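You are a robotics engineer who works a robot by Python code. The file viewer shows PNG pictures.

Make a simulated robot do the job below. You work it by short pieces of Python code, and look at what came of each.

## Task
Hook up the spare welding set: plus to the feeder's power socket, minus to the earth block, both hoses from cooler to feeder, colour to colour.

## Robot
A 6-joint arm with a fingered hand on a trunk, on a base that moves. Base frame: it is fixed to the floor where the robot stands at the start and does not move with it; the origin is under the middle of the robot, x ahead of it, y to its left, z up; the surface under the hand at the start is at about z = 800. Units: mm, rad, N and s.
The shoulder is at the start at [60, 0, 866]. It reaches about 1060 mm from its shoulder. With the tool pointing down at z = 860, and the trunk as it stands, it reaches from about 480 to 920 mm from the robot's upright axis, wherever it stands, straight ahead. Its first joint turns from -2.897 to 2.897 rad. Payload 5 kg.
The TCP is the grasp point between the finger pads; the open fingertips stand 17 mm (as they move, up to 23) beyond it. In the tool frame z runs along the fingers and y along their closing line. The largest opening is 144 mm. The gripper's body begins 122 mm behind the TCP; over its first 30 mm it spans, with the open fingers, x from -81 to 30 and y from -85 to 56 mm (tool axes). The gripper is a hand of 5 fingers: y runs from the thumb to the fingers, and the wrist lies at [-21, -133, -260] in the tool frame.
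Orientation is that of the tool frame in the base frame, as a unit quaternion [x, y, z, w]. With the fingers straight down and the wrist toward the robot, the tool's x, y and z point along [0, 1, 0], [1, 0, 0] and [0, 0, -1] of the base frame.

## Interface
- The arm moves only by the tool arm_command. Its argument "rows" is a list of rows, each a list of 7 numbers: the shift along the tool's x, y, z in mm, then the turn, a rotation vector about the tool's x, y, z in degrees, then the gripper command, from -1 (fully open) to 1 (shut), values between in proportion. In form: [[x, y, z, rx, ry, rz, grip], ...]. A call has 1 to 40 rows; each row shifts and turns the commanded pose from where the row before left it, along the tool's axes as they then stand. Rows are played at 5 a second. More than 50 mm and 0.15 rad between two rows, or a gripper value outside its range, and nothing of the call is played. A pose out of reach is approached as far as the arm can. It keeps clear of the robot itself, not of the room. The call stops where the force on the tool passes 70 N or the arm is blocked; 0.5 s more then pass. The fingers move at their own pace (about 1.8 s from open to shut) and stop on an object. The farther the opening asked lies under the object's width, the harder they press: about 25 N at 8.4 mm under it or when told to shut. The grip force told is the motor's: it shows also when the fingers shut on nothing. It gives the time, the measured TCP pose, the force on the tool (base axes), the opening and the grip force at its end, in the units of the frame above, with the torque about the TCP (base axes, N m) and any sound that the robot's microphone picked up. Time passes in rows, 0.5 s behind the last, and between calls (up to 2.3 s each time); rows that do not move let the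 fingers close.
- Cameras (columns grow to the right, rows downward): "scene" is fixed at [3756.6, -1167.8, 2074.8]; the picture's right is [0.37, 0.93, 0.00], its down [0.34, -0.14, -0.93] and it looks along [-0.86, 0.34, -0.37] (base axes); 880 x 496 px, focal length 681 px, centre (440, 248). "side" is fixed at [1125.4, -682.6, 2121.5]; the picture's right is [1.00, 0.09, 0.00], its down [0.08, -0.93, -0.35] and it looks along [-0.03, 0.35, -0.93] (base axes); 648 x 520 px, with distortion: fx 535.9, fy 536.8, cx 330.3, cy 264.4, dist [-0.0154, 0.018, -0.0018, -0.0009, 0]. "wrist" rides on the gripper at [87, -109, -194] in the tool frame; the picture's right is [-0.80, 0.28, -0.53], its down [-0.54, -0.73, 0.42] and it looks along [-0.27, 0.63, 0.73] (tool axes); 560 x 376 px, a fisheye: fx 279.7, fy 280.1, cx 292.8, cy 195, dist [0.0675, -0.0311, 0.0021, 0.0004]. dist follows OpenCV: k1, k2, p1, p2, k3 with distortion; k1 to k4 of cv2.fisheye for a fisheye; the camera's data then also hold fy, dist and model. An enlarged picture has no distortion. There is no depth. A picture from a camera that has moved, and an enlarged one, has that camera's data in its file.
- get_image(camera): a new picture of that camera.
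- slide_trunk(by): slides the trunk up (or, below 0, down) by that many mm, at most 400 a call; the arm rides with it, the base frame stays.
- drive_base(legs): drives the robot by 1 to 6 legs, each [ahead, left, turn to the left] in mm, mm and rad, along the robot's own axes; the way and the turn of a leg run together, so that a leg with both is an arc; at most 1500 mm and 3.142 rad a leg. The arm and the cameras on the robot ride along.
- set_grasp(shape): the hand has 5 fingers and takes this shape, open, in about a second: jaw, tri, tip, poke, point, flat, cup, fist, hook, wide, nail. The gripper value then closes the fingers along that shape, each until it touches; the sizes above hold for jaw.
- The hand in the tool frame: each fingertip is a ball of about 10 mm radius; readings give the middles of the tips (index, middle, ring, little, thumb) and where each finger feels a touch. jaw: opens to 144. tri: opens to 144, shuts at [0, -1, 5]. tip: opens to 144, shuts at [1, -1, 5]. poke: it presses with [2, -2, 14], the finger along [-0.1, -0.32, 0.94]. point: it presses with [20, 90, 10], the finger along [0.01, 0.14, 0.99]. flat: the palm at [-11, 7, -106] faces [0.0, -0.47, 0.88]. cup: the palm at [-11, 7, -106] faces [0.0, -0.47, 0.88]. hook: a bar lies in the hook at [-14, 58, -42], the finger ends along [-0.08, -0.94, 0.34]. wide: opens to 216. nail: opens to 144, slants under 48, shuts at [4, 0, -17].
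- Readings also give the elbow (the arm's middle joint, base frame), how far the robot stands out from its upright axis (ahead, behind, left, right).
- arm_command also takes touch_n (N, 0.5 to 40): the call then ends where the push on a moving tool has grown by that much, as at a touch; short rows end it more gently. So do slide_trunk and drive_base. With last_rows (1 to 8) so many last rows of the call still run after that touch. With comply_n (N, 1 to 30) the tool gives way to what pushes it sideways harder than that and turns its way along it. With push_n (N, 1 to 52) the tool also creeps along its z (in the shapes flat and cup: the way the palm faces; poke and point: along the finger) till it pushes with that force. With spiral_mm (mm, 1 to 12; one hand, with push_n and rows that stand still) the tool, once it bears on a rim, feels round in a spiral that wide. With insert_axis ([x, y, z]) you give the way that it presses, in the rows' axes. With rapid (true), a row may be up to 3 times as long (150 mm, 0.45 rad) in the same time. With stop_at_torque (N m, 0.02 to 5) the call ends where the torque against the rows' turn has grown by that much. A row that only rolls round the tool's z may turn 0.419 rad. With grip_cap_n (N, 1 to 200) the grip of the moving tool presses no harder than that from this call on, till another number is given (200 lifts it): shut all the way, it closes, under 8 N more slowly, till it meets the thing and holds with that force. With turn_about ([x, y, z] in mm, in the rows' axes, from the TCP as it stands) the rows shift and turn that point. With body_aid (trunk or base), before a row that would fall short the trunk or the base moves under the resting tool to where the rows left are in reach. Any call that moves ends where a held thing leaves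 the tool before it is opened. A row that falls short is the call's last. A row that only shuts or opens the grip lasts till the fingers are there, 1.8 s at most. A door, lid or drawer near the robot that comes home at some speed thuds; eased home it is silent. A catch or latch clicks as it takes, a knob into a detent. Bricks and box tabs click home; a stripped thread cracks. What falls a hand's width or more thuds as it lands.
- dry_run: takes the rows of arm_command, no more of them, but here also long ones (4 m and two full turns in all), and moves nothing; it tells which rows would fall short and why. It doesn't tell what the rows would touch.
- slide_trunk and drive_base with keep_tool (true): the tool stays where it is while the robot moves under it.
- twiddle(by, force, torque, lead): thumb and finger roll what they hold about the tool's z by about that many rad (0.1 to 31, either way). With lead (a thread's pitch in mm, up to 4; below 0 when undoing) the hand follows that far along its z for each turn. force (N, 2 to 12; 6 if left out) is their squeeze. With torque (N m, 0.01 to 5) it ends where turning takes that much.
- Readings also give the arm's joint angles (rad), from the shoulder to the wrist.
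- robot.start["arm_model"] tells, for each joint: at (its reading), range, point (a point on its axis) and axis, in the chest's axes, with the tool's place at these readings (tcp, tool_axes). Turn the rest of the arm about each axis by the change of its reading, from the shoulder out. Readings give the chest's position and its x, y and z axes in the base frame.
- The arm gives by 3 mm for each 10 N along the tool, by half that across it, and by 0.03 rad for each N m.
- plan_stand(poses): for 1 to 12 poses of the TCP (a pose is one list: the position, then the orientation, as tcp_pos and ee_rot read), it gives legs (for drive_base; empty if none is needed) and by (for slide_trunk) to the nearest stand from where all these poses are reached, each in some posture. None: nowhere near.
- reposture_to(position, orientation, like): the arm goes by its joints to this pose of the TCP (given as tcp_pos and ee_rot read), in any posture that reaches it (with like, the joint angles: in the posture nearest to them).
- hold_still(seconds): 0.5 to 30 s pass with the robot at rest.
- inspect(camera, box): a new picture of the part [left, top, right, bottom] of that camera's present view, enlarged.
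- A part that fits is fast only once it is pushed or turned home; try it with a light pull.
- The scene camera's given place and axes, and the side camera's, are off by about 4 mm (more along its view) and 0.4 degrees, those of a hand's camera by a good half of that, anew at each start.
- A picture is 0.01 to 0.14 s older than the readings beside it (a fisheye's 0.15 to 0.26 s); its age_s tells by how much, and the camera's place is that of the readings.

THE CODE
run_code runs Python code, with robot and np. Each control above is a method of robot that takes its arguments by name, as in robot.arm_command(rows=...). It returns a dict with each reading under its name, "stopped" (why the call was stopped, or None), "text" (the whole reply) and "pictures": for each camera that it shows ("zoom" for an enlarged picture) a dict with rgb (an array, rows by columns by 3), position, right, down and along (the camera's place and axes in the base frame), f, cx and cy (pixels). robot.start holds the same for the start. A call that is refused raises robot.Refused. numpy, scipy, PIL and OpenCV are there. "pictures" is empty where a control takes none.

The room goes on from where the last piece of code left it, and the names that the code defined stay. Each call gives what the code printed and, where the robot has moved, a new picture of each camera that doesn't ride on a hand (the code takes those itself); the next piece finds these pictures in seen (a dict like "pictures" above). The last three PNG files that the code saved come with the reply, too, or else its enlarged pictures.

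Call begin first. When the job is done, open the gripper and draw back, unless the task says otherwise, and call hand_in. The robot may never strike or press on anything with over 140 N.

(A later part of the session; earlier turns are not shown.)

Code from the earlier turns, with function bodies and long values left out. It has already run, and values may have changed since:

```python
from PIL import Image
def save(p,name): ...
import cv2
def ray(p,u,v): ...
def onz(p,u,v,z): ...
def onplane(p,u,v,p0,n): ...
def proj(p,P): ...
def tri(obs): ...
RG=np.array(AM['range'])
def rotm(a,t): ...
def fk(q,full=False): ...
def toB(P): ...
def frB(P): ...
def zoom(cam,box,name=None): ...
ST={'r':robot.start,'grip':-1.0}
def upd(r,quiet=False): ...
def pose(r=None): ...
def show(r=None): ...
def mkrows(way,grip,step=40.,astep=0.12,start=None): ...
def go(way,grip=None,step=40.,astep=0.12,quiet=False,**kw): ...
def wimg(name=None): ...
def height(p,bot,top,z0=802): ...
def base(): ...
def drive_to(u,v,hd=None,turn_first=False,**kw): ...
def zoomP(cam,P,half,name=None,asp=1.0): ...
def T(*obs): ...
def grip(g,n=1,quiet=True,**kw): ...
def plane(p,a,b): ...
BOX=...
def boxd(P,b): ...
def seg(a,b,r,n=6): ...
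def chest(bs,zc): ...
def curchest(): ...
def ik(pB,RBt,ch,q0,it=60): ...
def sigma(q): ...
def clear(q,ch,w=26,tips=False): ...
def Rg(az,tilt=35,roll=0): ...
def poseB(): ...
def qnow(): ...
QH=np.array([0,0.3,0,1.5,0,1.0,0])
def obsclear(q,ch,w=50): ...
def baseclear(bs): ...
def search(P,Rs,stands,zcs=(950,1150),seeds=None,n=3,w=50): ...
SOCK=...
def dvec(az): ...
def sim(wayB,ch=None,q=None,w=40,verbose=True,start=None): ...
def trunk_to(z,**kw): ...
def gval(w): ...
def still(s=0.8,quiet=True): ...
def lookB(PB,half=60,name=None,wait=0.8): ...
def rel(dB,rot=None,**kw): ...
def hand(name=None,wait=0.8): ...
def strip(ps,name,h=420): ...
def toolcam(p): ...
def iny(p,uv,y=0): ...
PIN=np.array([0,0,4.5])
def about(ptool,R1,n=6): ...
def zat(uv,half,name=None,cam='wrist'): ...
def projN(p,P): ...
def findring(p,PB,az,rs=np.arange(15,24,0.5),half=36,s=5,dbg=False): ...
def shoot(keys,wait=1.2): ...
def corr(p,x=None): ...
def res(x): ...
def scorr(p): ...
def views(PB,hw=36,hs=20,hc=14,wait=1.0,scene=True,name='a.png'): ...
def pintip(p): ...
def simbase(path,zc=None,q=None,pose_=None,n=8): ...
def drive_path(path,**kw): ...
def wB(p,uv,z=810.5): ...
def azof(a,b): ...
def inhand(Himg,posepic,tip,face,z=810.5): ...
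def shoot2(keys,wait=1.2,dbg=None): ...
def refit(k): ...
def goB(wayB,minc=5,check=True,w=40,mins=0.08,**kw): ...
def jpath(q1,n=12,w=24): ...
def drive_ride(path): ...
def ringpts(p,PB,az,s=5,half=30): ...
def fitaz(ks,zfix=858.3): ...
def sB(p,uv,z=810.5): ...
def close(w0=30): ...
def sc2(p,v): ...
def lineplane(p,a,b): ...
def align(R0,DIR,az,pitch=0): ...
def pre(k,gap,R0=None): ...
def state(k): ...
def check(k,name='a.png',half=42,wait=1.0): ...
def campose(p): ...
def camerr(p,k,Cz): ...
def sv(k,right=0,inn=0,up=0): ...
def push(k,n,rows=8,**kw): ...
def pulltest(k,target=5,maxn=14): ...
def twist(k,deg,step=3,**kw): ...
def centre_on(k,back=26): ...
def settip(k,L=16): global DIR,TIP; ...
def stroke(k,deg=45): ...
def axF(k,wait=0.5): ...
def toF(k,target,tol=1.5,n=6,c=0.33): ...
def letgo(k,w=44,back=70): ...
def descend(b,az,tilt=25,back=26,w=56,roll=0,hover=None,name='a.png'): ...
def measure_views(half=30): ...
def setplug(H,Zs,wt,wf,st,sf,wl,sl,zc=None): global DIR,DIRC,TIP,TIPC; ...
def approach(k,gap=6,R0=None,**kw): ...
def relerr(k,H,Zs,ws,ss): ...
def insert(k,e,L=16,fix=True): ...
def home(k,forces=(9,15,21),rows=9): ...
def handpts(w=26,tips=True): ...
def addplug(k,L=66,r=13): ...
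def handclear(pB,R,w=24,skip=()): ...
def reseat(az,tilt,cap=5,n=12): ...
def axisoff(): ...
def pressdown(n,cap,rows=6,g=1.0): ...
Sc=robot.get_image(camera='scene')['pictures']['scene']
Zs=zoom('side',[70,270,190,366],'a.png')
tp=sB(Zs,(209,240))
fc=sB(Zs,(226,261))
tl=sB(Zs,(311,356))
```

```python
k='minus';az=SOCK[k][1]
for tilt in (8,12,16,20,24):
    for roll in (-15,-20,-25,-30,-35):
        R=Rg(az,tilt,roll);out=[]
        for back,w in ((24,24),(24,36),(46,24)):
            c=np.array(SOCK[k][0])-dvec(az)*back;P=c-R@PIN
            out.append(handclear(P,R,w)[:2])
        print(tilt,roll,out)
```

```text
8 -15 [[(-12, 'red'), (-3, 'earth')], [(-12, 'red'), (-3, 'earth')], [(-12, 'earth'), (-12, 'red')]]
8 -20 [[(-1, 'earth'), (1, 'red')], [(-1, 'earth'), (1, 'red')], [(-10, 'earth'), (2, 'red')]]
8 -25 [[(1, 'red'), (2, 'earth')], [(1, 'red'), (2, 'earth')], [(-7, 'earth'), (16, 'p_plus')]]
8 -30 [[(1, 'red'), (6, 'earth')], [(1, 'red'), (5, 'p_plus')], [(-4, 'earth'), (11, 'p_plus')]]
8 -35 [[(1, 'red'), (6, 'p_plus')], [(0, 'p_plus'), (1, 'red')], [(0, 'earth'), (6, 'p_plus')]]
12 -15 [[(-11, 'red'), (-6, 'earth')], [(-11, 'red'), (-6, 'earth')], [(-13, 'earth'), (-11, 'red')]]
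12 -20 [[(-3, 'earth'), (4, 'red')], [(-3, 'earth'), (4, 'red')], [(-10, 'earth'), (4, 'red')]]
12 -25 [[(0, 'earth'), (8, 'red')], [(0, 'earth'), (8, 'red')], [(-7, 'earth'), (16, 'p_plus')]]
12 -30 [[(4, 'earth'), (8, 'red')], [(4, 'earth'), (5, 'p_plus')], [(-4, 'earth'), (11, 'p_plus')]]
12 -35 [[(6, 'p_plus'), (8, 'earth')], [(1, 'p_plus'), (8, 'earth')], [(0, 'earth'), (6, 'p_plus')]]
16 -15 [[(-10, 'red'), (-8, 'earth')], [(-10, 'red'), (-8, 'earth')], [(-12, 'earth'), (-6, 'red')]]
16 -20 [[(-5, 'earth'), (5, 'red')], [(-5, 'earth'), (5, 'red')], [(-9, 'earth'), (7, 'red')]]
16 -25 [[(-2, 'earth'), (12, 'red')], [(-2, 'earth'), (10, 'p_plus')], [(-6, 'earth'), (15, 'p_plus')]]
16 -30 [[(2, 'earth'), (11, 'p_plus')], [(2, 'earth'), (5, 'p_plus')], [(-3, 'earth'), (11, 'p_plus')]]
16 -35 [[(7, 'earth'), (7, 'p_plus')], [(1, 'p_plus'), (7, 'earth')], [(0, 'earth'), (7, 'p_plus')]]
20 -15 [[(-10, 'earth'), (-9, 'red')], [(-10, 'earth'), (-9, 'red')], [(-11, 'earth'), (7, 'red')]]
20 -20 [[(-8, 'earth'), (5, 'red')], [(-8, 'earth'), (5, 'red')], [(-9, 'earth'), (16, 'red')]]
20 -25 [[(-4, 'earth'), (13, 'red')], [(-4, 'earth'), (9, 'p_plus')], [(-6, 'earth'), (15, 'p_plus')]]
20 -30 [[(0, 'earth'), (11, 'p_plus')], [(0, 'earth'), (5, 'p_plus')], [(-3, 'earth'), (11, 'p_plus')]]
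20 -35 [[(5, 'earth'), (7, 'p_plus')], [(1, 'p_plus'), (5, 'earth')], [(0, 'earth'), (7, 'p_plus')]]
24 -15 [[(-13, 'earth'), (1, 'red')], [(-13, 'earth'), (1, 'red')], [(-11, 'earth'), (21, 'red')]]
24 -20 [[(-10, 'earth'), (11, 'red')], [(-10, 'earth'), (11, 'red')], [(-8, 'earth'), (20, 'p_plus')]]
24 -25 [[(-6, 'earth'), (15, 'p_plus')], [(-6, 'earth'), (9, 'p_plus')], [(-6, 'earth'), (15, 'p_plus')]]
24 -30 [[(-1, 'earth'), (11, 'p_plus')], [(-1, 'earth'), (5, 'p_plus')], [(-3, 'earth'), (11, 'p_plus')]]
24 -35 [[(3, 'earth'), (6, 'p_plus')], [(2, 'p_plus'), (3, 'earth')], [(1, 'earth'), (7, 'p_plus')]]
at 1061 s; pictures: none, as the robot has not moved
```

```python
print(ST['r']['fingertips'], ST['r']['opening'] if 'opening' in ST['r'] else '')
def worstpt(P,R,w,name):
    H=handpts(w,False);W=H[:,:3]@R.T+P;d=boxd(W,BOX[name])-H[:,3];i=np.argsort(d)[:2];return [(H[j].round().tolist(),round(float(d[j]),1)) for j in i]
for tilt in (12,16,20,24):
    for roll in (-30,-35,-40):
        R=Rg(az,tilt,roll);out=[]
        for back,w in ((19,24),(19,34),(39,24)):
            c=np.array(SOCK[k][0])-dvec(az)*back;P=c-R@PIN
            out.append(handclear(P,R,w)[:2])
        print(tilt,roll,out)
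R=Rg(az,16,-35)
for back in (19,39):
    P=np.array(SOCK[k][0])-dvec(az)*back-R@PIN
    for nm in ('earth','p_plus','red'): print(back,nm,worstpt(P,R,24,nm))
```

```text
[[-0.9, 33.3, 5.7], [-12.1, -5.1, -66.8], [-34.5, -10.0, -79.3], [-51.5, -12.0, -88.6], [-0.4, -33.5, 5.5]] 
12 -30 [[(3, 'earth'), (3, 'red')], [(3, 'earth'), (3, 'red')], [(-2, 'earth'), (11, 'p_plus')]]
12 -35 [[(3, 'red'), (6, 'p_plus')], [(2, 'p_plus'), (3, 'red')], [(1, 'earth'), (6, 'p_plus')]]
12 -40 [[(2, 'p_plus'), (3, 'red')], [(-1, 'p_plus'), (3, 'red')], [(2, 'p_plus'), (4, 'earth')]]
16 -30 [[(1, 'earth'), (7, 'red')], [(1, 'earth'), (6, 'p_plus')], [(-3, 'earth'), (11, 'p_plus')]]
16 -35 [[(5, 'earth'), (7, 'p_plus')], [(2, 'p_plus'), (5, 'earth')], [(0, 'earth'), (7, 'p_plus')]]
16 -40 [[(1, 'p_plus'), (7, 'red')], [(-2, 'p_plus'), (7, 'red')], [(1, 'p_plus'), (3, 'earth')]]
20 -30 [[(-1, 'earth'), (8, 'red')], [(-1, 'earth'), (6, 'p_plus')], [(-4, 'earth'), (11, 'p_plus')]]
20 -35 [[(3, 'earth'), (7, 'p_plus')], [(2, 'p_plus'), (3, 'earth')], [(-1, 'earth'), (7, 'p_plus')]]
20 -40 [[(0, 'p_plus'), (8, 'earth')], [(-3, 'p_plus'), (8, 'earth')], [(0, 'p_plus'), (3, 'earth')]]
24 -30 [[(-3, 'earth'), (10, 'red')], [(-3, 'earth'), (6, 'p_plus')], [(-4, 'earth'), (11, 'p_plus')]]
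24 -35 [[(2, 'earth'), (6, 'p_plus')], [(2, 'earth'), (3, 'p_plus')], [(-1, 'earth'), (6, 'p_plus')]]
24 -40 [[(-1, 'p_plus'), (6, 'earth')], [(-4, 'p_plus'), (6, 'earth')], [(-1, 'p_plus'), (2, 'earth')]]
19 earth [([-24.0, 46.0, -42.0, 12.0], 5.3), ([2.0, 35.0, -20.0, 11.0], 15.0)]
19 p_plus [([2.0, -37.0, -48.0, 13.0], 6.6), ([3.0, -44.0, -70.0, 13.0], 8.1)]
19 red [([2.0, 35.0, -20.0, 11.0], 6.8), ([8.0, 47.0, -50.0, 13.0], 7.3)]
39 earth [([2.0, 35.0, -20.0, 11.0], 0.1), ([5.0, 41.0, -35.0, 11.0], 7.2)]
39 p_plus [([2.0, -37.0, -48.0, 13.0], 6.6), ([3.0, -44.0, -70.0, 13.0], 8.1)]
39 red [([2.0, 35.0, -20.0, 11.0], 26.8), ([8.0, 47.0, -50.0, 13.0], 27.3)]
at 1061 s; pictures: none, as the robot has not moved
```

```python
trunk_to(1010)
print(poseB()[0])
for b in [(-350,-150,50),(-200,-310,60),(20,-410,75),(230,-530,85)]: print(b,round(baseclear(b)))
drive_ride([(-350,-150,50),(-200,-310,60),(20,-410,75),(230,-530,85)])
print(poseB()[0],base(),qnow())
```

```text
t 1063.7 stop None | B [  71.1  556.8 1216.9] F_B [ 0.3 -0.8 -0.1] M_B [ 0.03 -0.    0.  ] w 43.0 gf 0.0 q [-0.02  0.24  0.    1.16 -0.43  1.22  0.35]
    stops so far: 1, the hardest at 118 N
   chest 1009.8
[  71.126  556.811 1216.9  ]
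(-350, -150, 50) 79
(-200, -310, 60) 71
(20, -410, 75) 101
(230, -530, 85) 255
t 1065.2 stop None | B [ 101.5  453.2 1218.5] F_B [ 1.   0.3 -0.7] M_B [ 0.02  0.01 -0.01] w 43.0 gf 0.0 q [-0.02  0.23  0.    1.16 -0.43  1.22  0.35]
    stops so far: 1, the hardest at 118 N
   base [-346.8 -145.1   50.2]
t 1067.5 stop None | B [ 137.7  356.7 1217. ] F_B [1.2 0.3 0.1] M_B [ 0.01 -0.06  0.  ] w 43.0 gf 0.1 q [-0.02  0.23  0.    1.16 -0.44  1.22  0.36]
    stops so far: 1, the hardest at 118 N
   base [-201.3 -312.9   59.9]
t 1070.1 stop None | B [ 175.2  325.3 1216.2] F_B [-0.1 -0.5 -0.2] M_B [-0.04 -0.   -0.05] w 43.0 gf 0.0 q [-0.03  0.24  0.    1.16 -0.44  1.22  0.36]
    stops so far: 1, the hardest at 118 N
   base [  26.5 -408.7   75.1]
t 1072.5 stop None | B [ 251.7  218.8 1217.8] F_B [0.2 0.4 0.1] M_B [-0.   -0.02  0.  ] w 43.0 gf 0.0 q [-0.03  0.24  0.    1.16 -0.44  1.22  0.36]
    stops so far: 1, the hardest at 118 N
   base [ 224.5 -531.7   85.2]
[ 251.692  218.763 1217.8  ] [ 224.498 -531.739   85.197] [-0.026  0.236  0.     1.155 -0.442  1.22   0.36 ]
at 1072 s; pictures: scene, side
```

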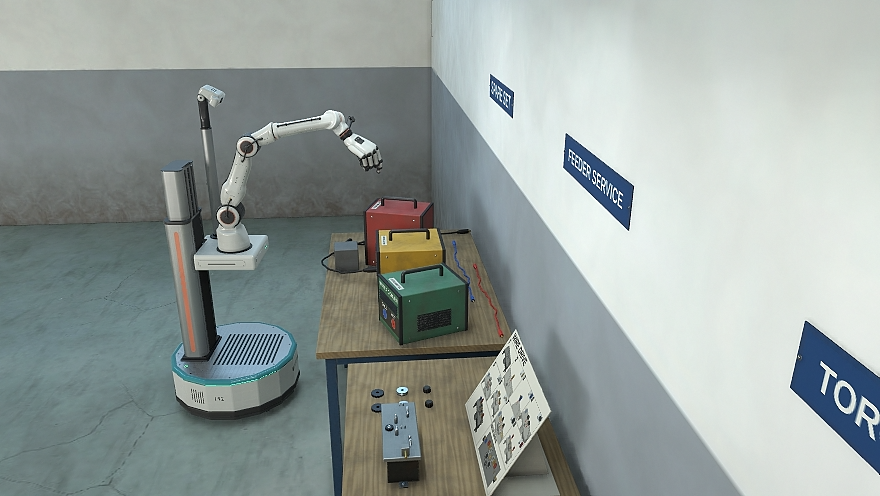

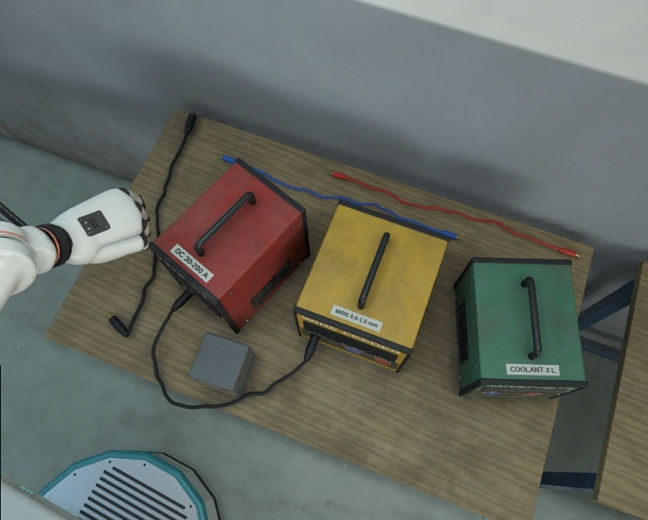

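```python
goB([([150,85,1150],Rg(154,16))])
trunk_to(840)
goB([([148,88,890],Rg(154,16))],step=25)
p=lookB([150,88,810],60,'a.png')
Zs=zoomP('side',frB([150,88,810]),48,'b.png',648/520)
```

```text
sim: err 0.000 smin 0.29 jump 0.10 [(120, 'redH'), (284, 'redH')] [-0.23 -0.15  0.    1.74 -0.48  1.03  0.49]
t 1074.0 stop None | B [ 148.5   83.9 1149.4] F_B [0.3 0.4 0.2] M_B [ 0.03 -0.04 -0.05] w 43.0 gf 0.1 q [-0.23 -0.15  0.    1.75 -0.48  1.02  0.5 ]
    joints allow a turn about the tool's z of: [1.571, -2.443] / stops so far: 1, the hardest at 118 N
t 1076.6 stop None | B [149.7  84.4 981.1] F_B [0.2 0.6 0.1] M_B [-0.01 -0.01 -0.02] w 43.0 gf 0.1 q [-0.23 -0.15  0.    1.75 -0.48  1.02  0.5 ]
    stops so far: 1, the hardest at 118 N
   chest 842.1
sim: err 0.000 smin 0.26 jump 0.07 [(82, 'p_plus'), (219, 'red')] [-0.23 -0.12  0.    1.95 -0.46  0.76  0.65]
t 1077.7 stop None | B [147.4  86.2 891.2] F_B [-0.3  0.6 -1.6] M_B [ 0.01  0.   -0.01] w 43.0 gf 0.1 q [-0.23 -0.13  0.    1.95 -0.46  0.77  0.65]
    joints allow a turn about the tool's z of: [2.094, -0.349] / stops so far: 1, the hardest at 118 N
at 1078 s; pictures: scene, side, a.png, b.png
```

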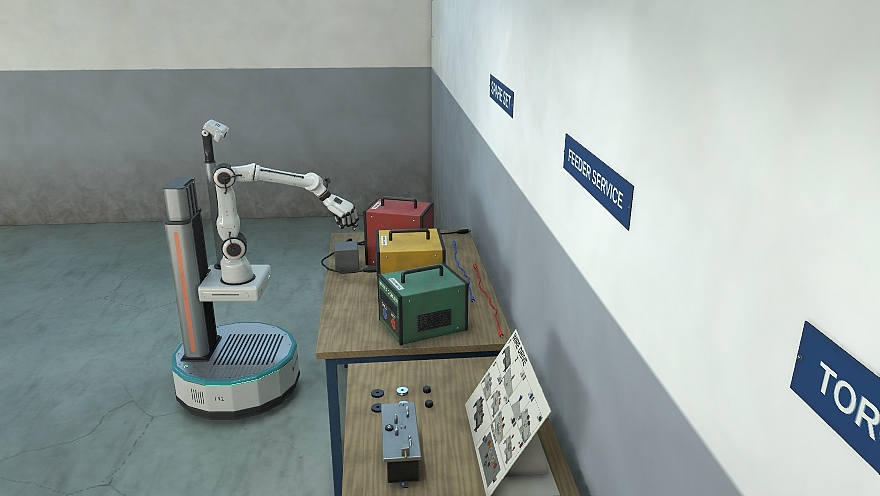

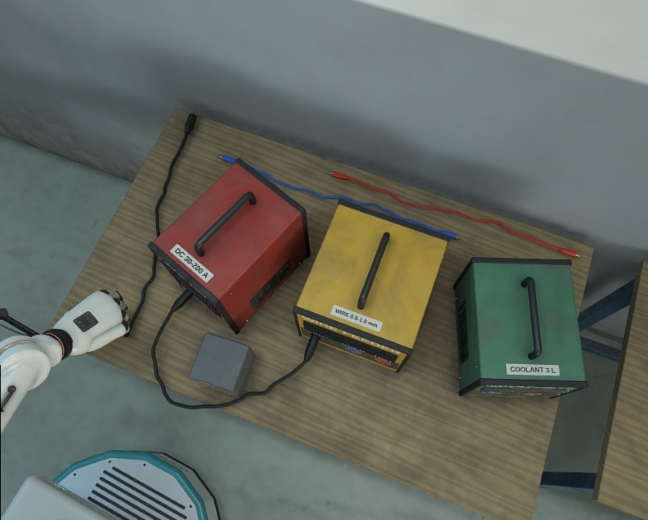

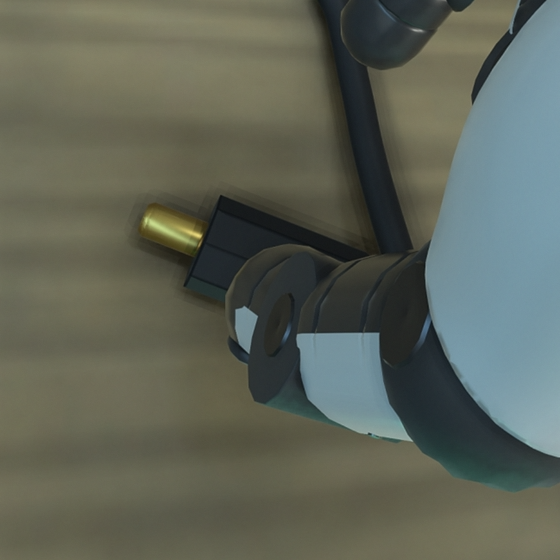

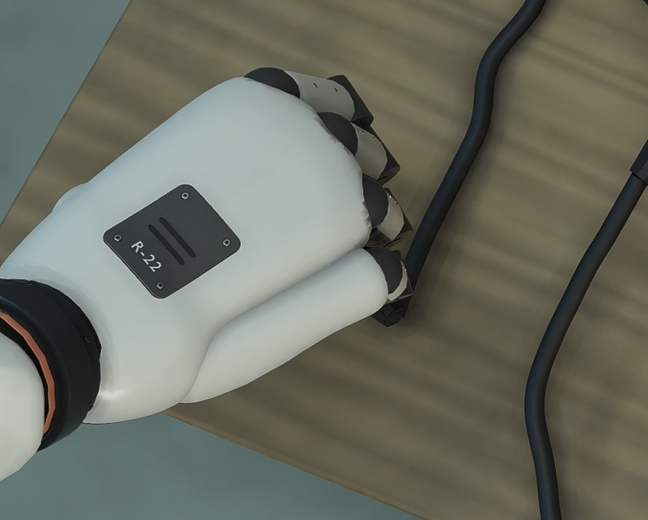

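```python
tpw=wB(p,(143,219));fcw=wB(p,(202,241));e1=wB(p,(221,196),810.5);e2=wB(p,(340,243),810.5)
print(tpw,fcw,azof(tpw,fcw),azof(e1,e2))
```

```text
[114.146  96.129 810.5  ] [128.815  89.916 810.5  ] 157.04512383689212 156.11769328762108
at 1078 s; pictures: none, as the robot has not moved
```

```python
p=descend(fcw,156.3,tilt=16,back=21.5,w=48)
pb,Rb=p['pose'];print(pb)
im=p['rgb'].copy()
for X in [pb+Rb@[0,0,4.5],fcw,tpw]:
    u=projN(corr(p),frB(X));cv2.drawMarker(im,(int(u[0]),int(u[1])),(255,0,0),0,10)
Image.fromarray(im).save('a.png')
```

```text
sim: err 0.000 smin 0.20 jump 0.07 [(38, 'bench'), (172, 'bench')] [-0.22 -0.1   0.    2.08 -0.41  0.57  0.68]
t 1081.2 stop None | B [148.5  84.7 827.7] F_B [0.6 0.1 0.6] M_B [-0.02  0.01  0.  ] w 45.1 gf 0.1 q [-0.22 -0.1   0.    2.07 -0.42  0.57  0.69]
    joints allow a turn about the tool's z of: [3.491, 0.0] / stops so far: 1, the hardest at 118 N
t 1083.4 stop stopped in row 9: the force on the tool changed by as much as was asked; the commanded pose now lies on the row's line, as far along as the tool got | B [149.   80.4 818.8] F_B [-0.3  1.   0.6] M_B [-0.05  0.03  0.06] w 45.0 gf 0.1 q [-0.22 -0.1   0.    2.1  -0.42  0.55  0.71]
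    joints allow a turn about the tool's z of: [3.491, 0.0] / stops so far: 1, the hardest at 118 N / stopped in row 9: the force on the tool changed by as much as was asked; the commanded pose now lies on the row's line, as far along as the tool got
[149.01   80.441 818.9  ]
at 1084 s; pictures: scene, side, a.png
```

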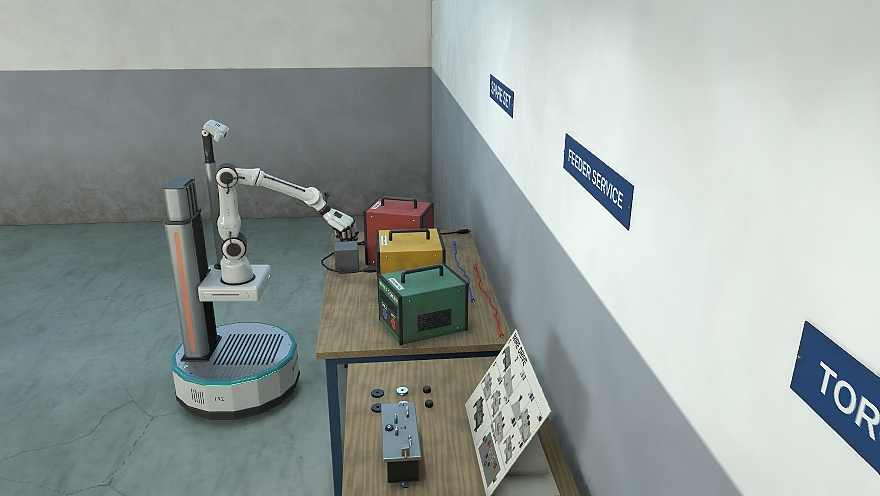

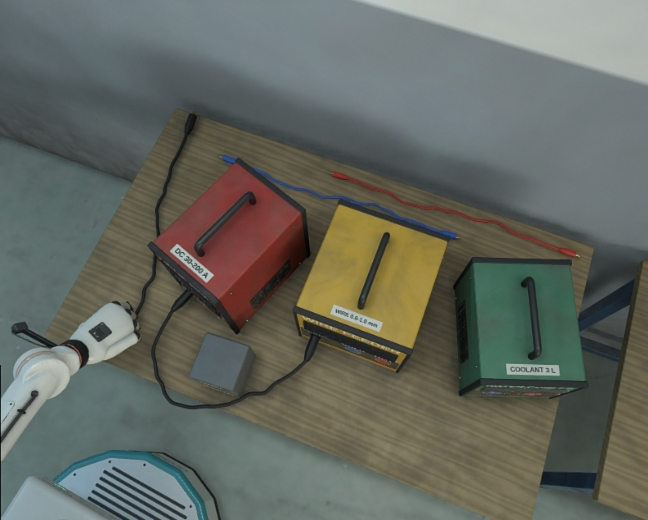

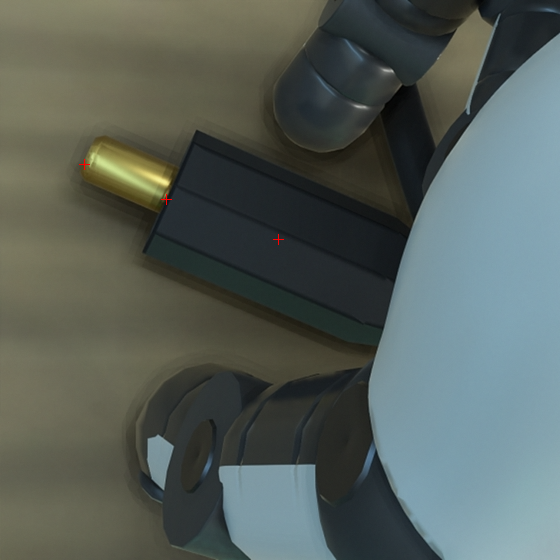

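```python
grip(gval(34),2)
r=pressdown(4,200,4,g=gval(34))
r=close(30);print(r['fingertips'],r.get('touches'))
print([l for l in r['text'].split('\n') if 'touch' in l or 'tip' in l])
H=hand('a.png');print(H['pose'][0])
```

```text
t 1086.6 stop None | B [150.3  80.9 818.5] F_B [-0.9  0.6  4.9] M_B [-0.12  0.04  0.04] w 34.1 gf 0.0 q [-0.22 -0.1   0.    2.1  -0.42  0.55  0.71]
    mean force: [0.52, -0.43, 3.44] / touch: [-, -, -, -, [-8.5, -30.1, 15.2]] / joints allow a turn about the tool's z of: [3.491, 0.0] / stops so far: 1, the hardest at 118 N
    tips [-0.2, 27.3, 5.6] [1.1, -27.7, 4.4]
t 1088.7 stop None | B [147.8  79.1 817.2] F_B [ 0.6 -0.9  1.3] M_B [-0.01  0.01 -0.02] w 24.1 gf 24.8 q [-0.22 -0.1   0.    2.1  -0.43  0.54  0.72]
    mean force: [0.13, -0.99, 1.92] / touch: [[0.4, 11.7, 4.0], -, -, -, [1.5, -8.9, 4.4]] / joints allow a turn about the tool's z of: [3.491, 0.0] / stops so far: 1, the hardest at 118 N
[[0.7, 19.4, 3.6], [-12.2, -3.4, -83.1], [-35.1, -5.7, -91.7], [-52.4, -8.3, -100.0], [0.1, -18.3, 2.6]] None
['shape: tip', 'fingertips: [[0.7, 19.4, 3.6], [-12.2, -3.4, -83.1], [-35.1, -5.7, -91.7], [-52.4, -8.3, -100.0], [0.1, -18.3, 2.6]]', 'touch: [[0.4, 11.7, 4.0], -, -, -, [1.5, -8.9, 4.4]]']
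[147.816  79.163 817.2  ]
at 1090 s; pictures: scene, side, a.png
```

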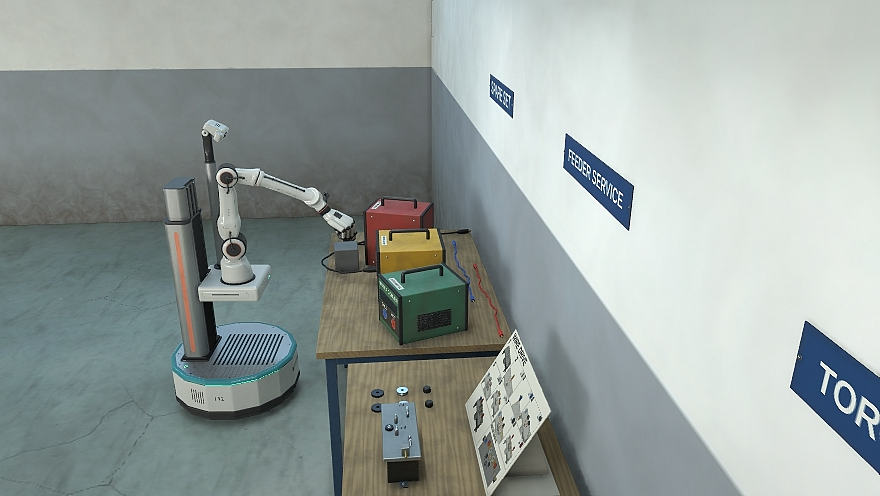

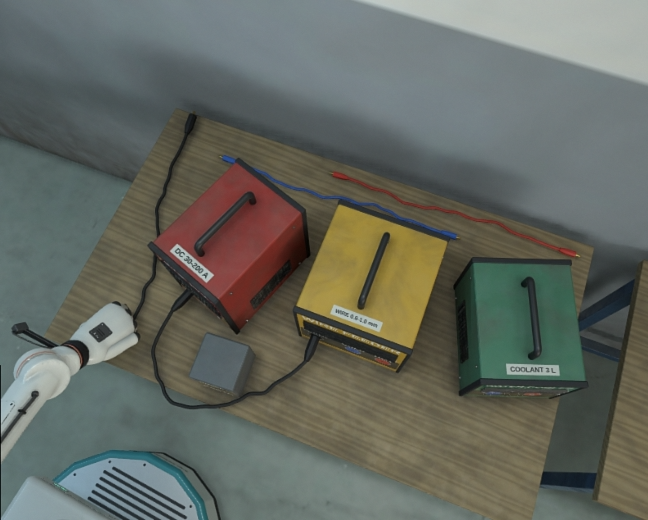

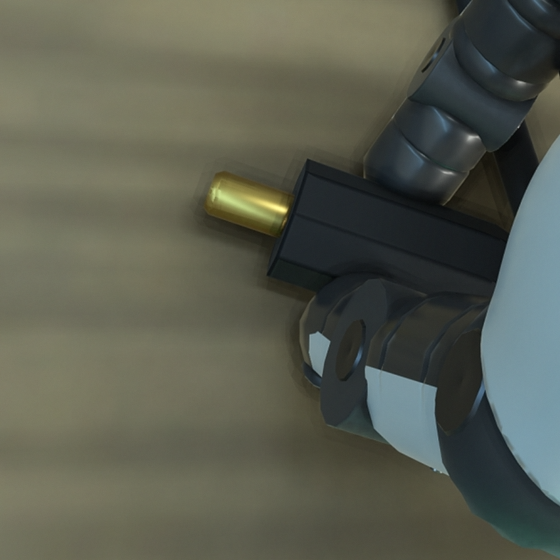

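```python
rel([0,0,24],step=8,quiet=True);rel([0,-20,60],step=15)
drive_to(235,-700,85)
H=hand('a.png')
print([l for l in ST['r']['text'].split('\n') if 'touch' in l])
```

```text
t 1092.0 stop None | B [150.4  62.  900.9] F_B [ 0.1  0.1 -0.3] M_B [0.01 0.02 0.06] w 23.0 gf 24.9 q [-0.22 -0.21  0.    2.   -0.42  0.78  0.57]
    touch: [[0.4, 12.4, 3.6], -, -, -, [0.8, -9.6, 3.3]] / joints allow a turn about the tool's z of: [2.269, -0.175] / stops so far: 1, the hardest at 118 N
t 1093.6 stop None | B [ 160.4 -108.2  899.7] F_B [-0.2  0.  -0.6] M_B [ 0.01  0.   -0.02] w 23.0 gf 25.1 q [-0.22 -0.21  0.    2.   -0.42  0.78  0.56]
    touch: [[0.4, 11.8, 4.4], -, -, -, [0.0, -10.2, 3.0]] / stops so far: 1, the hardest at 118 N
   base [ 234.7 -699.7   85.3]
['touch: [[-0.9, 12.8, 4.0], -, -, -, [1.1, -10.4, 3.5]]']
at 1095 s; pictures: scene, side, a.png
```

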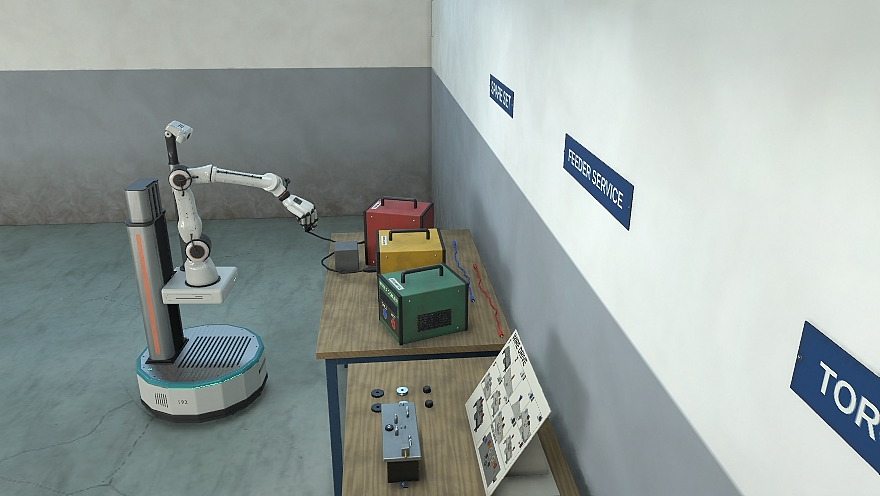

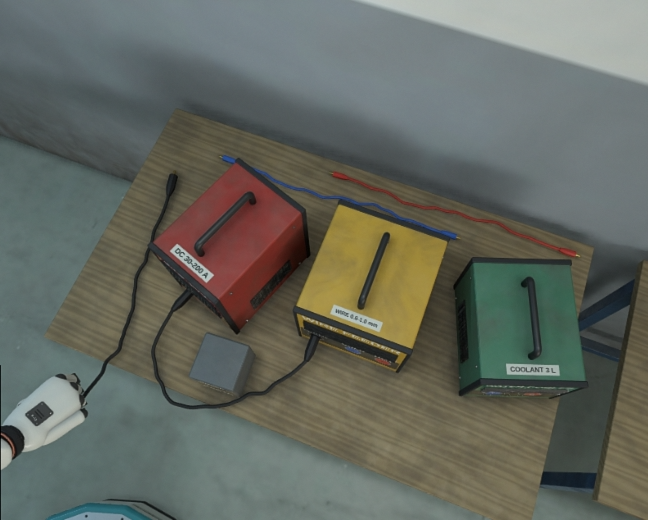

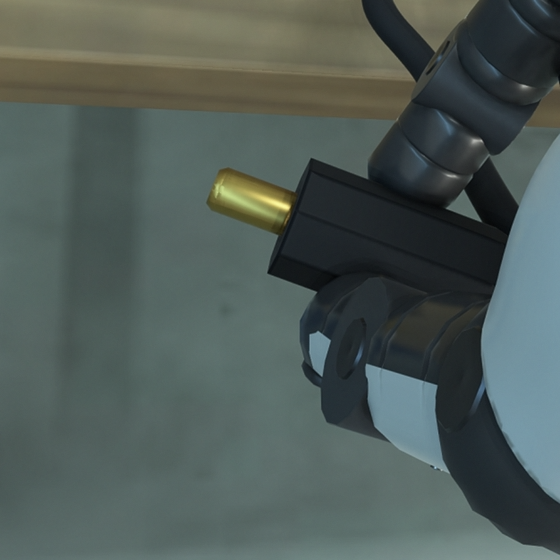

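```python
pb,Rb=poseB()
goB([([215,-90,1010],Rb)],step=25)
drive_to(250,-540,85)
goB([([270,50,1010],Rg(120,16))],step=20,astep=0.08)
H=hand('a.png')
Zs=zoom('side',[20,140,320,420],'b.png')
```

```text
sim: err 0.000 smin 0.27 jump 0.08 [(146, 'bench'), (329, 'earth')] [-0.08 -0.16  0.    1.69 -0.34  1.08  0.22]
t 1096.0 stop None | B [ 213.7  -89.6 1009.1] F_B [ 0.3  0.2 -1.6] M_B [-0.06  0.04  0.07] w 23.0 gf 24.9 q [-0.08 -0.16  0.    1.69 -0.34  1.08  0.22]
    touch: [[-0.4, 12.7, 4.0], -, -, -, [1.3, -9.7, 2.8]] / joints allow a turn about the tool's z of: [1.571, -2.269] / stops so far: 1, the hardest at 118 N
t 1098.0 stop None | B [ 233.9   69.  1010.4] F_B [ 0.9 -0.8  0.1] M_B [ 0.01 -0.06 -0.04] w 23.8 gf 11.6 q [-0.08 -0.16  0.    1.69 -0.34  1.08  0.23]
    touch: [[0.1, 12.0, 5.0], -, -, -, [0.6, -10.3, 2.5]] / stops so far: 1, the hardest at 118 N
   base [ 255.5 -540.    84.9]
sim: err 0.000 smin 0.34 jump 0.14 [(94, 'red'), (242, 'red')] [-0.24 -0.17  0.    1.7  -0.94  1.38  1.  ]
t 1100.0 stop None | B [ 270.3   50.8 1011.3] F_B [ 0.2 -0.9  0.9] M_B [-0.02 -0.02  0.01] w 23.0 gf 13.2 q [-0.24 -0.18  0.    1.7  -0.94  1.37  1.01]
    touch: [[0.7, 11.5, 3.5], -, -, -, [0.7, -9.5, 2.6]] / joints allow a turn about the tool's z of: [1.222, -2.793] / stops so far: 1, the hardest at 118 N
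at 1101 s; pictures: scene, side, a.png, b.png
```

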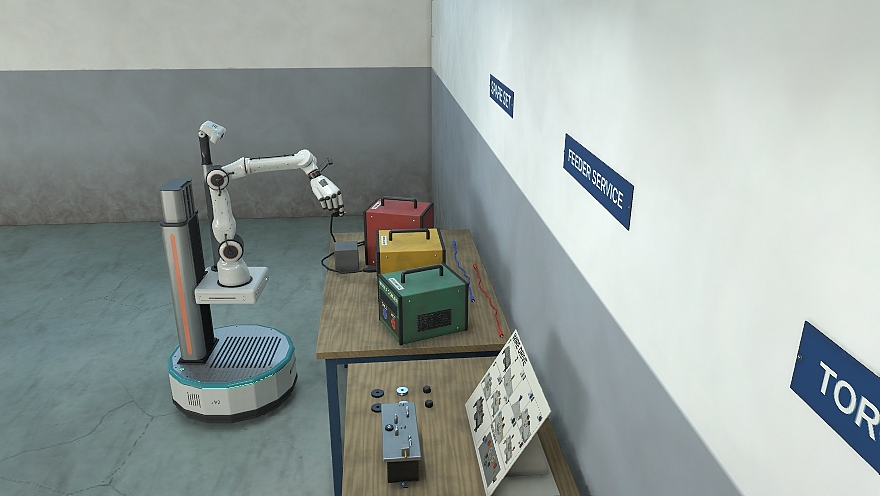

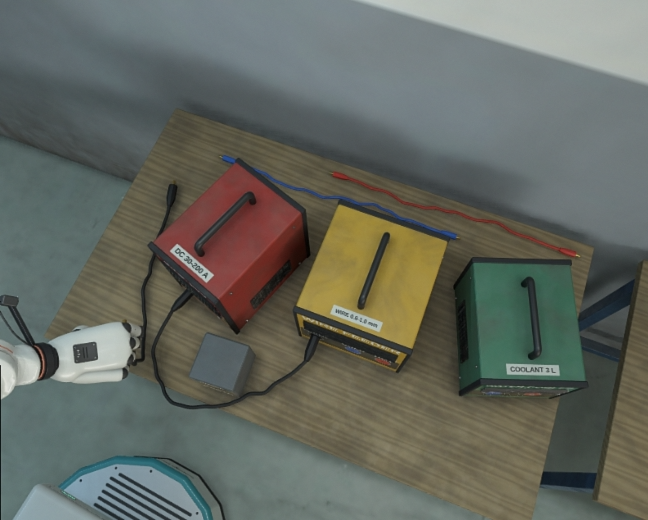

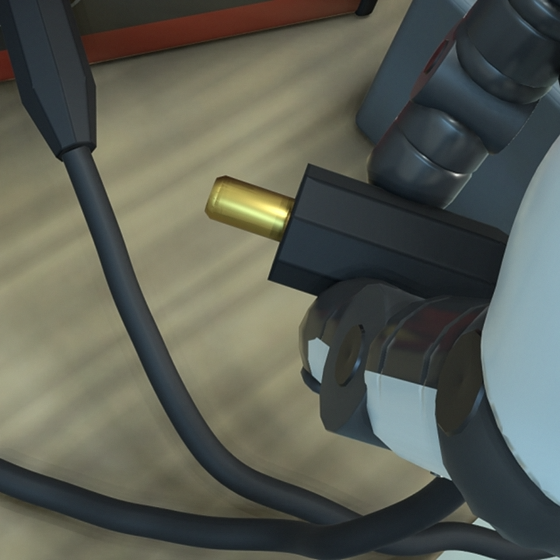

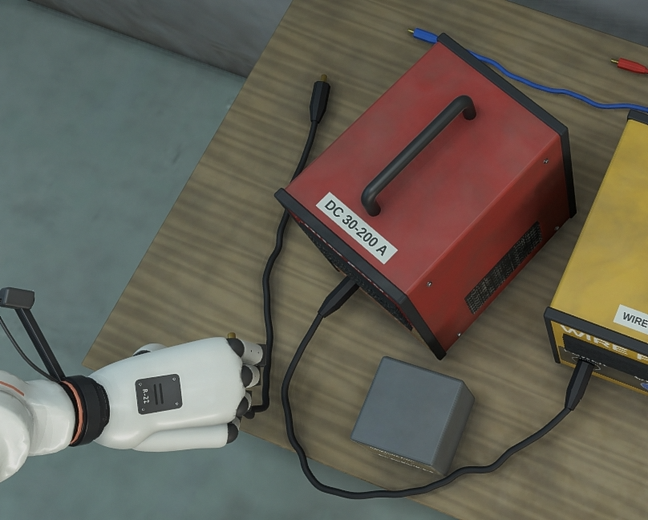

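```python
goB([([330,50,1000],Rg(90,16,-15)),([350,60,980],Rg(71.1,16,-35))],step=15,astep=0.07)
grip(1,3,quiet=False)
H,Zs=measure_views(30)
```

```text
sim: err 0.000 smin 0.27 jump 0.13 [(91, 'red'), (158, 'red')] [-0.41  0.33  0.    1.48 -2.09  2.41  1.26]
t 1104.8 stop None | B [350.9  60.1 978.6] F_B [ 1.1  0.8 -0.5] M_B [-0.01 -0.02  0.03] w 22.5 gf 10.8 q [-0.41  0.33  0.    1.49 -2.08  2.4   1.26]
    touch: [[0.8, 12.3, 5.6], -, -, -, [0.7, -9.7, 4.2]] / joints allow a turn about the tool's z of: [0.349, -3.665] / stops so far: 1, the hardest at 118 N
t 1105.5 stop None | B [350.9  60.1 978.6] F_B [ 0.2 -1.2 -0.8] M_B [-0.01  0.04  0.03] w 23.0 gf 11.2 q [-0.41  0.33  0.    1.49 -2.08  2.4   1.26]
    mean force: [0.23, -0.2, -0.28] / touch: [[1.3, 12.0, 4.6], -, -, -, [1.4, -9.5, 3.3]] / joints allow a turn about the tool's z of: [0.349, -3.665] / stops so far: 1, the hardest at 118 N
at 1107 s; pictures: scene, side, a.png, b.png
```

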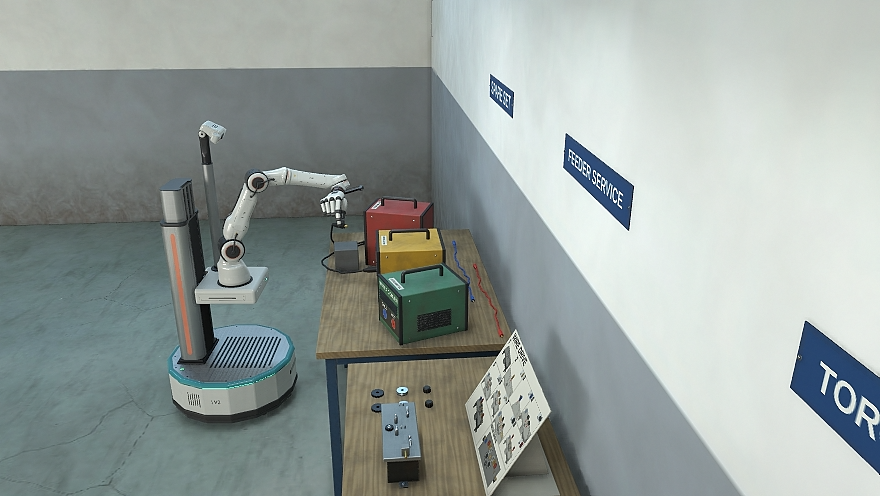

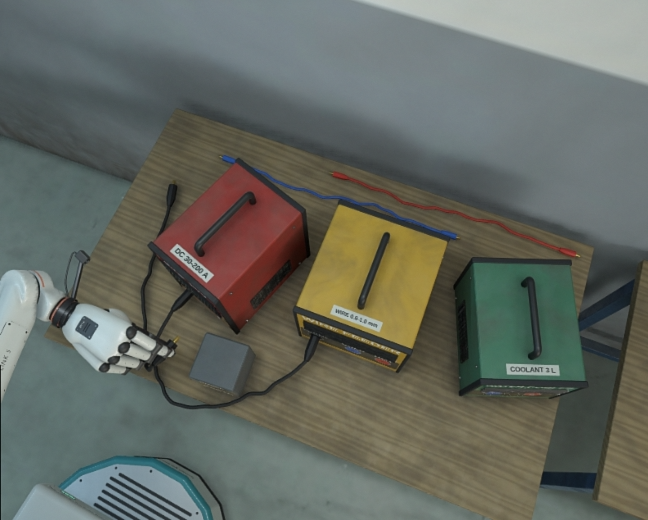

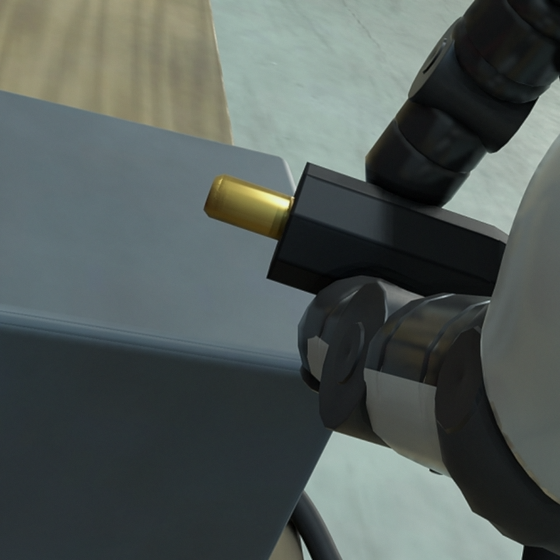

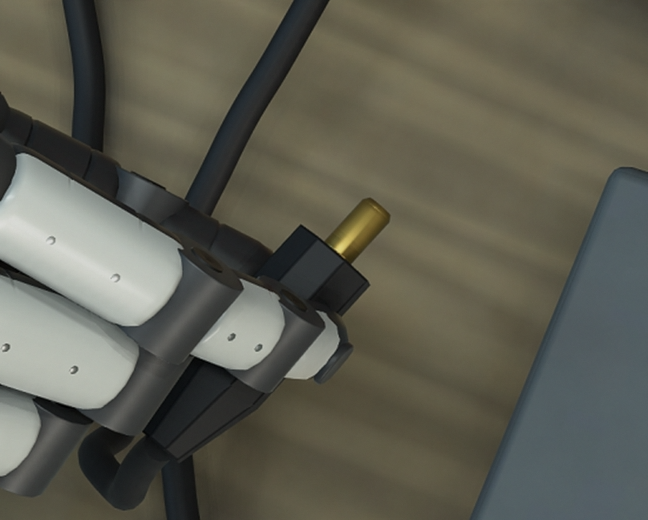

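```python
setplug(H,Zs,(212,196),(287,219),(376,208),(336,255),((309,164),(500,229)),((303,225),(258,276)))
grip(1,3,quiet=False,grip_cap_n=30)
grip(gval(14),3,quiet=False,grip_cap_n=200)
grip(1,3,quiet=False)
```

```text
tip [363.7  95.6 970.3] [0.3, 0.3] face [360.1  80.8 971.6] [0.5, 0.5] L 15.3 az/pitch pts (76.3, np.float64(-4.9)) lines (75.1, np.float64(-3.7))
TIP [34.4 -4.  17.3] DIR [ 0.953 -0.096  0.288] tilt 16.8
t 1107.2 stop None | B [350.9  60.1 978.6] F_B [-0.4 -0.1 -0.1] M_B [-0.02 -0.02  0.01] w 23.0 gf 11.1 q [-0.41  0.33  0.    1.49 -2.08  2.4   1.26]
    mean force: [0.47, -0.58, -0.49] / touch: [[1.0, 11.0, 4.8], -, -, -, [1.1, -10.0, 3.7]] / joints allow a turn about the tool's z of: [0.349, -3.665] / stops so far: 1, the hardest at 118 N
t 1108.0 stop None | B [350.9  60.1 978.6] F_B [ 0.1 -1.1 -0.3] M_B [-0.02  0.01  0.  ] w 23.0 gf 11.5 q [-0.41  0.33  0.    1.49 -2.08  2.4   1.26]
    mean force: [0.41, -0.16, -0.6] / touch: [[1.5, 11.9, 4.6], -, -, -, [1.4, -9.5, 3.5]] / joints allow a turn about the tool's z of: [0.349, -3.665] / stops so far: 1, the hardest at 118 N
t 1108.8 stop None | B [350.9  60.1 978.6] F_B [ 0.6 -0.3  0.3] M_B [-0.01  0.03  0.02] w 23.0 gf 11.0 q [-0.41  0.33  0.    1.49 -2.08  2.4   1.26]
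    mean force: [0.44, -0.68, -0.37] / touch: [[1.3, 12.4, 5.2], -, -, -, [0.9, -10.6, 5.1]] / joints allow a turn about the tool's z of: [0.349, -3.665] / stops so far: 1, the hardest at 118 N
at 1109 s; pictures: scene, side
```

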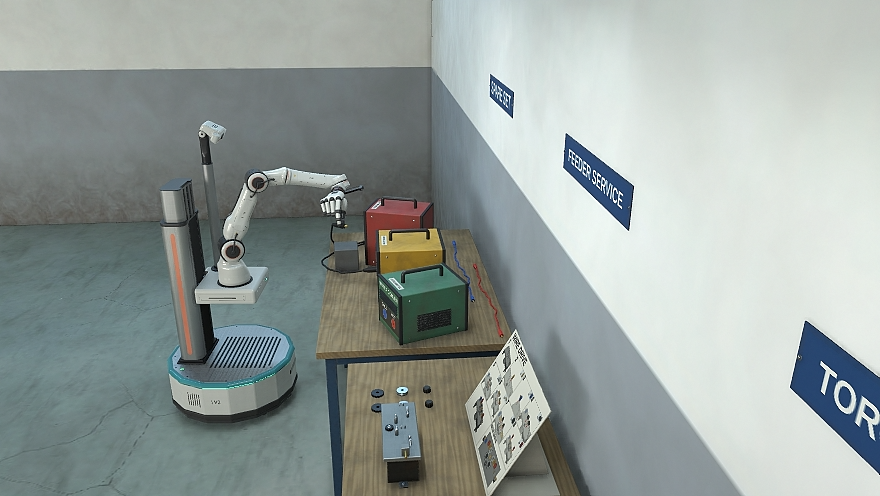

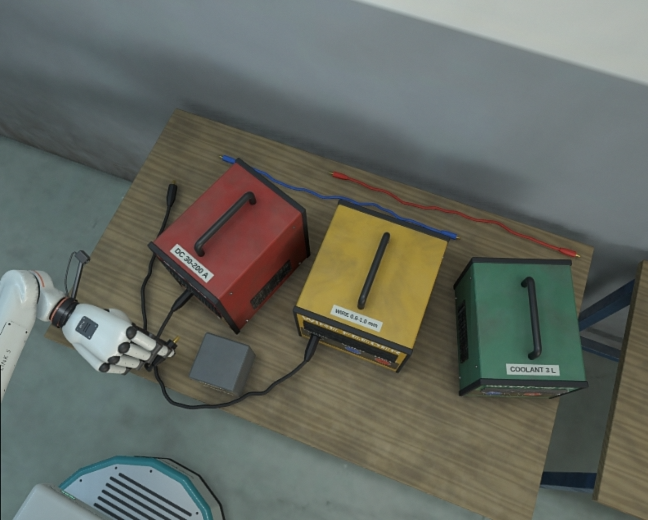

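```python
k='minus'
R0=Rg(71.1,16,-33)
for g in (30,20,6,0,-16):
    P,R=pre(k,g,R0);print(g,P.round(1),handclear(P,R,23))
P,R=pre(k,22,R0)
P1=P+sv(k,-12,0,0)
goB([(P1+[0,0,80],R),(P1+[0,0,30],R)],step=15,astep=0.06,w=23,minc=3)
goB([(P1,R)],step=4,w=23,minc=0,touch_n=4)
pc,Cz=check(k,half=50);e=camerr(pc,k,Cz)
Zs=zoomP('side',frB(P),45,'b.png',648/520)
```

```text
30 [359.9 128.2 864.2] [(9, 'earth'), (10, 'p_plus'), (41, 'red')]
20 [363.2 137.7 864.2] [(6, 'earth'), (8, 'p_plus'), (37, 'red')]
6 [367.7 150.9 864.2] [(0, 'earth'), (8, 'p_plus'), (29, 'red')]
0 [369.7 156.6 864.2] [(0, 'earth'), (8, 'p_plus'), (23, 'red')]
-16 [374.8 171.7 864.2] [(7, 'red'), (8, 'earth'), (8, 'p_plus')]
sim: err 0.000 smin 0.22 jump 0.13 [(23, 'p_plus'), (85, 'red')] [-0.36  0.63  0.    1.23 -2.02  2.36  1.43]
t 1111.3 stop None | B [351.2 138.7 893.1] F_B [ 1.1  0.4 -0.8] M_B [ 0.02 -0.05  0.01] w 21.6 gf 10.7 q [-0.36  0.63  0.    1.24 -2.02  2.35  1.43]
    touch: [[1.0, 12.1, 4.8], -, -, -, [1.0, -9.9, 4.1]] / joints allow a turn about the tool's z of: [0.349, -3.84] / stops so far: 1, the hardest at 118 N
sim: err 0.000 smin 0.25 jump 0.08 [(0, 'p_plus'), (85, 'red')] [-0.36  0.66  0.    1.27 -1.97  2.31  1.51]
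t 1113.2 stop None | B [351.4 138.6 864.6] F_B [ 0.7  0.1 -0.8] M_B [-0.05 -0.02  0.  ] w 22.1 gf 25.4 q [-0.36  0.66  0.    1.26 -1.98  2.33  1.5 ]
    touch: [[1.5, 12.0, 5.1], -, -, -, [1.0, -9.9, 4.5]] / joints allow a turn about the tool's z of: [0.524, -4.014] / stops so far: 1, the hardest at 118 N
   socket by z [ 0.1 -0.7  0. ] by radius [-3.6  0.1  2.1] score 18
   tip right/in/up [-11.5 -23.2   0.4] F [ 0.1 -0.7 -1.1]
   by camera: right/in/up [ -9.8 -22.3   0.1] yaw -0.4 pitch -0.0 tip px [362. 303.]
at 1114 s; pictures: scene, side, a.png, b.png
```

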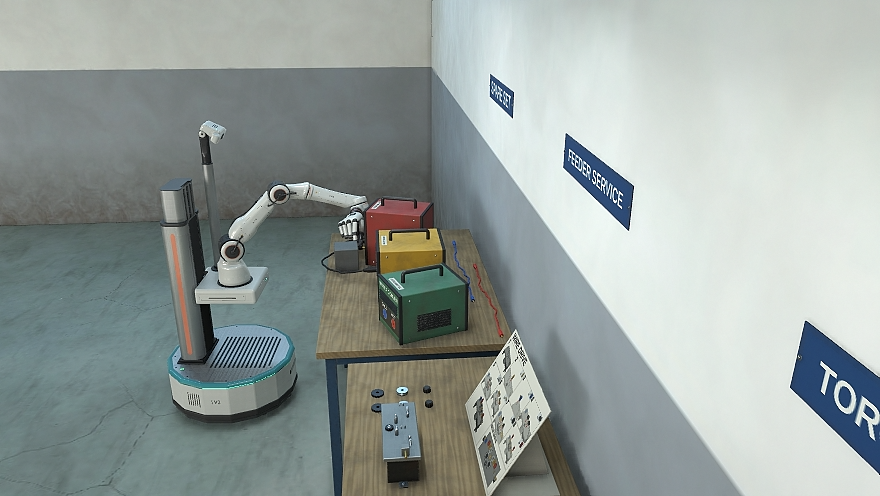

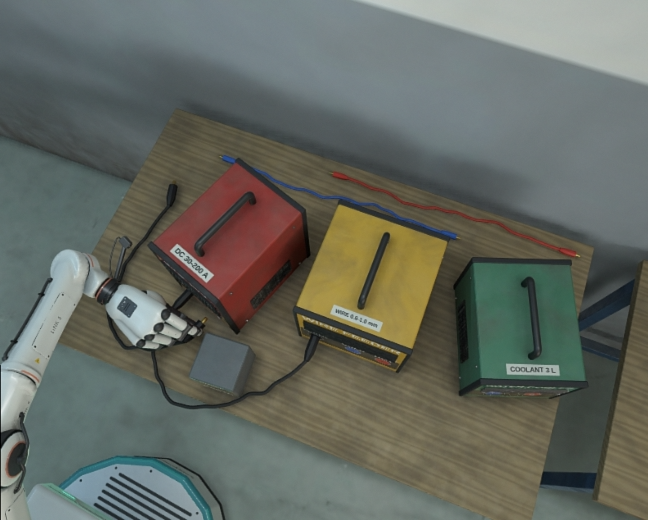

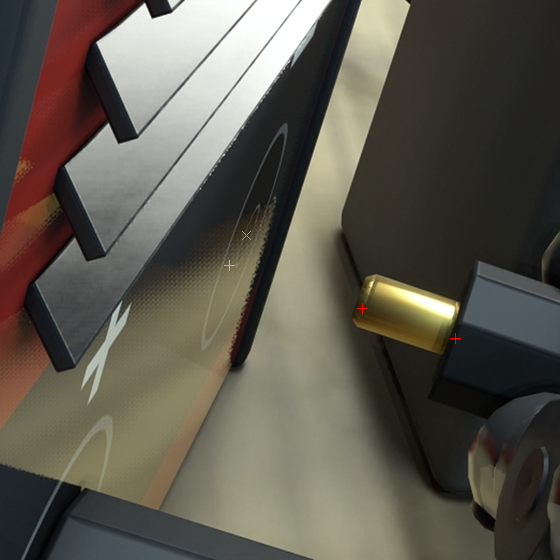

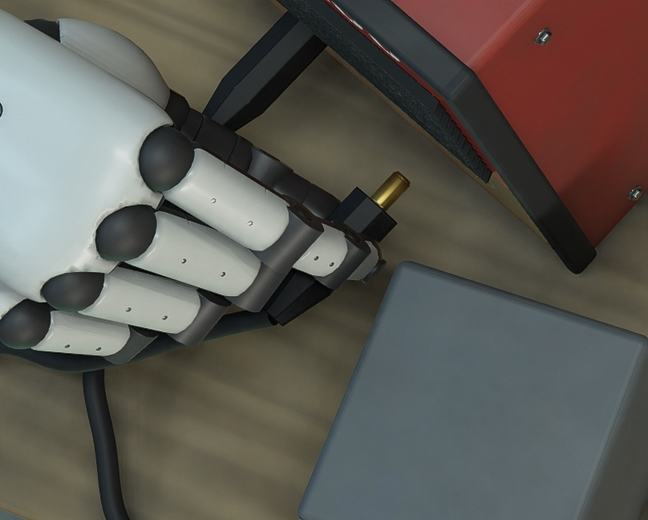

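```python
H,Zs=measure_views(22)
```

```text
at 1115 s; pictures: scene, side, a.png, b.png
```

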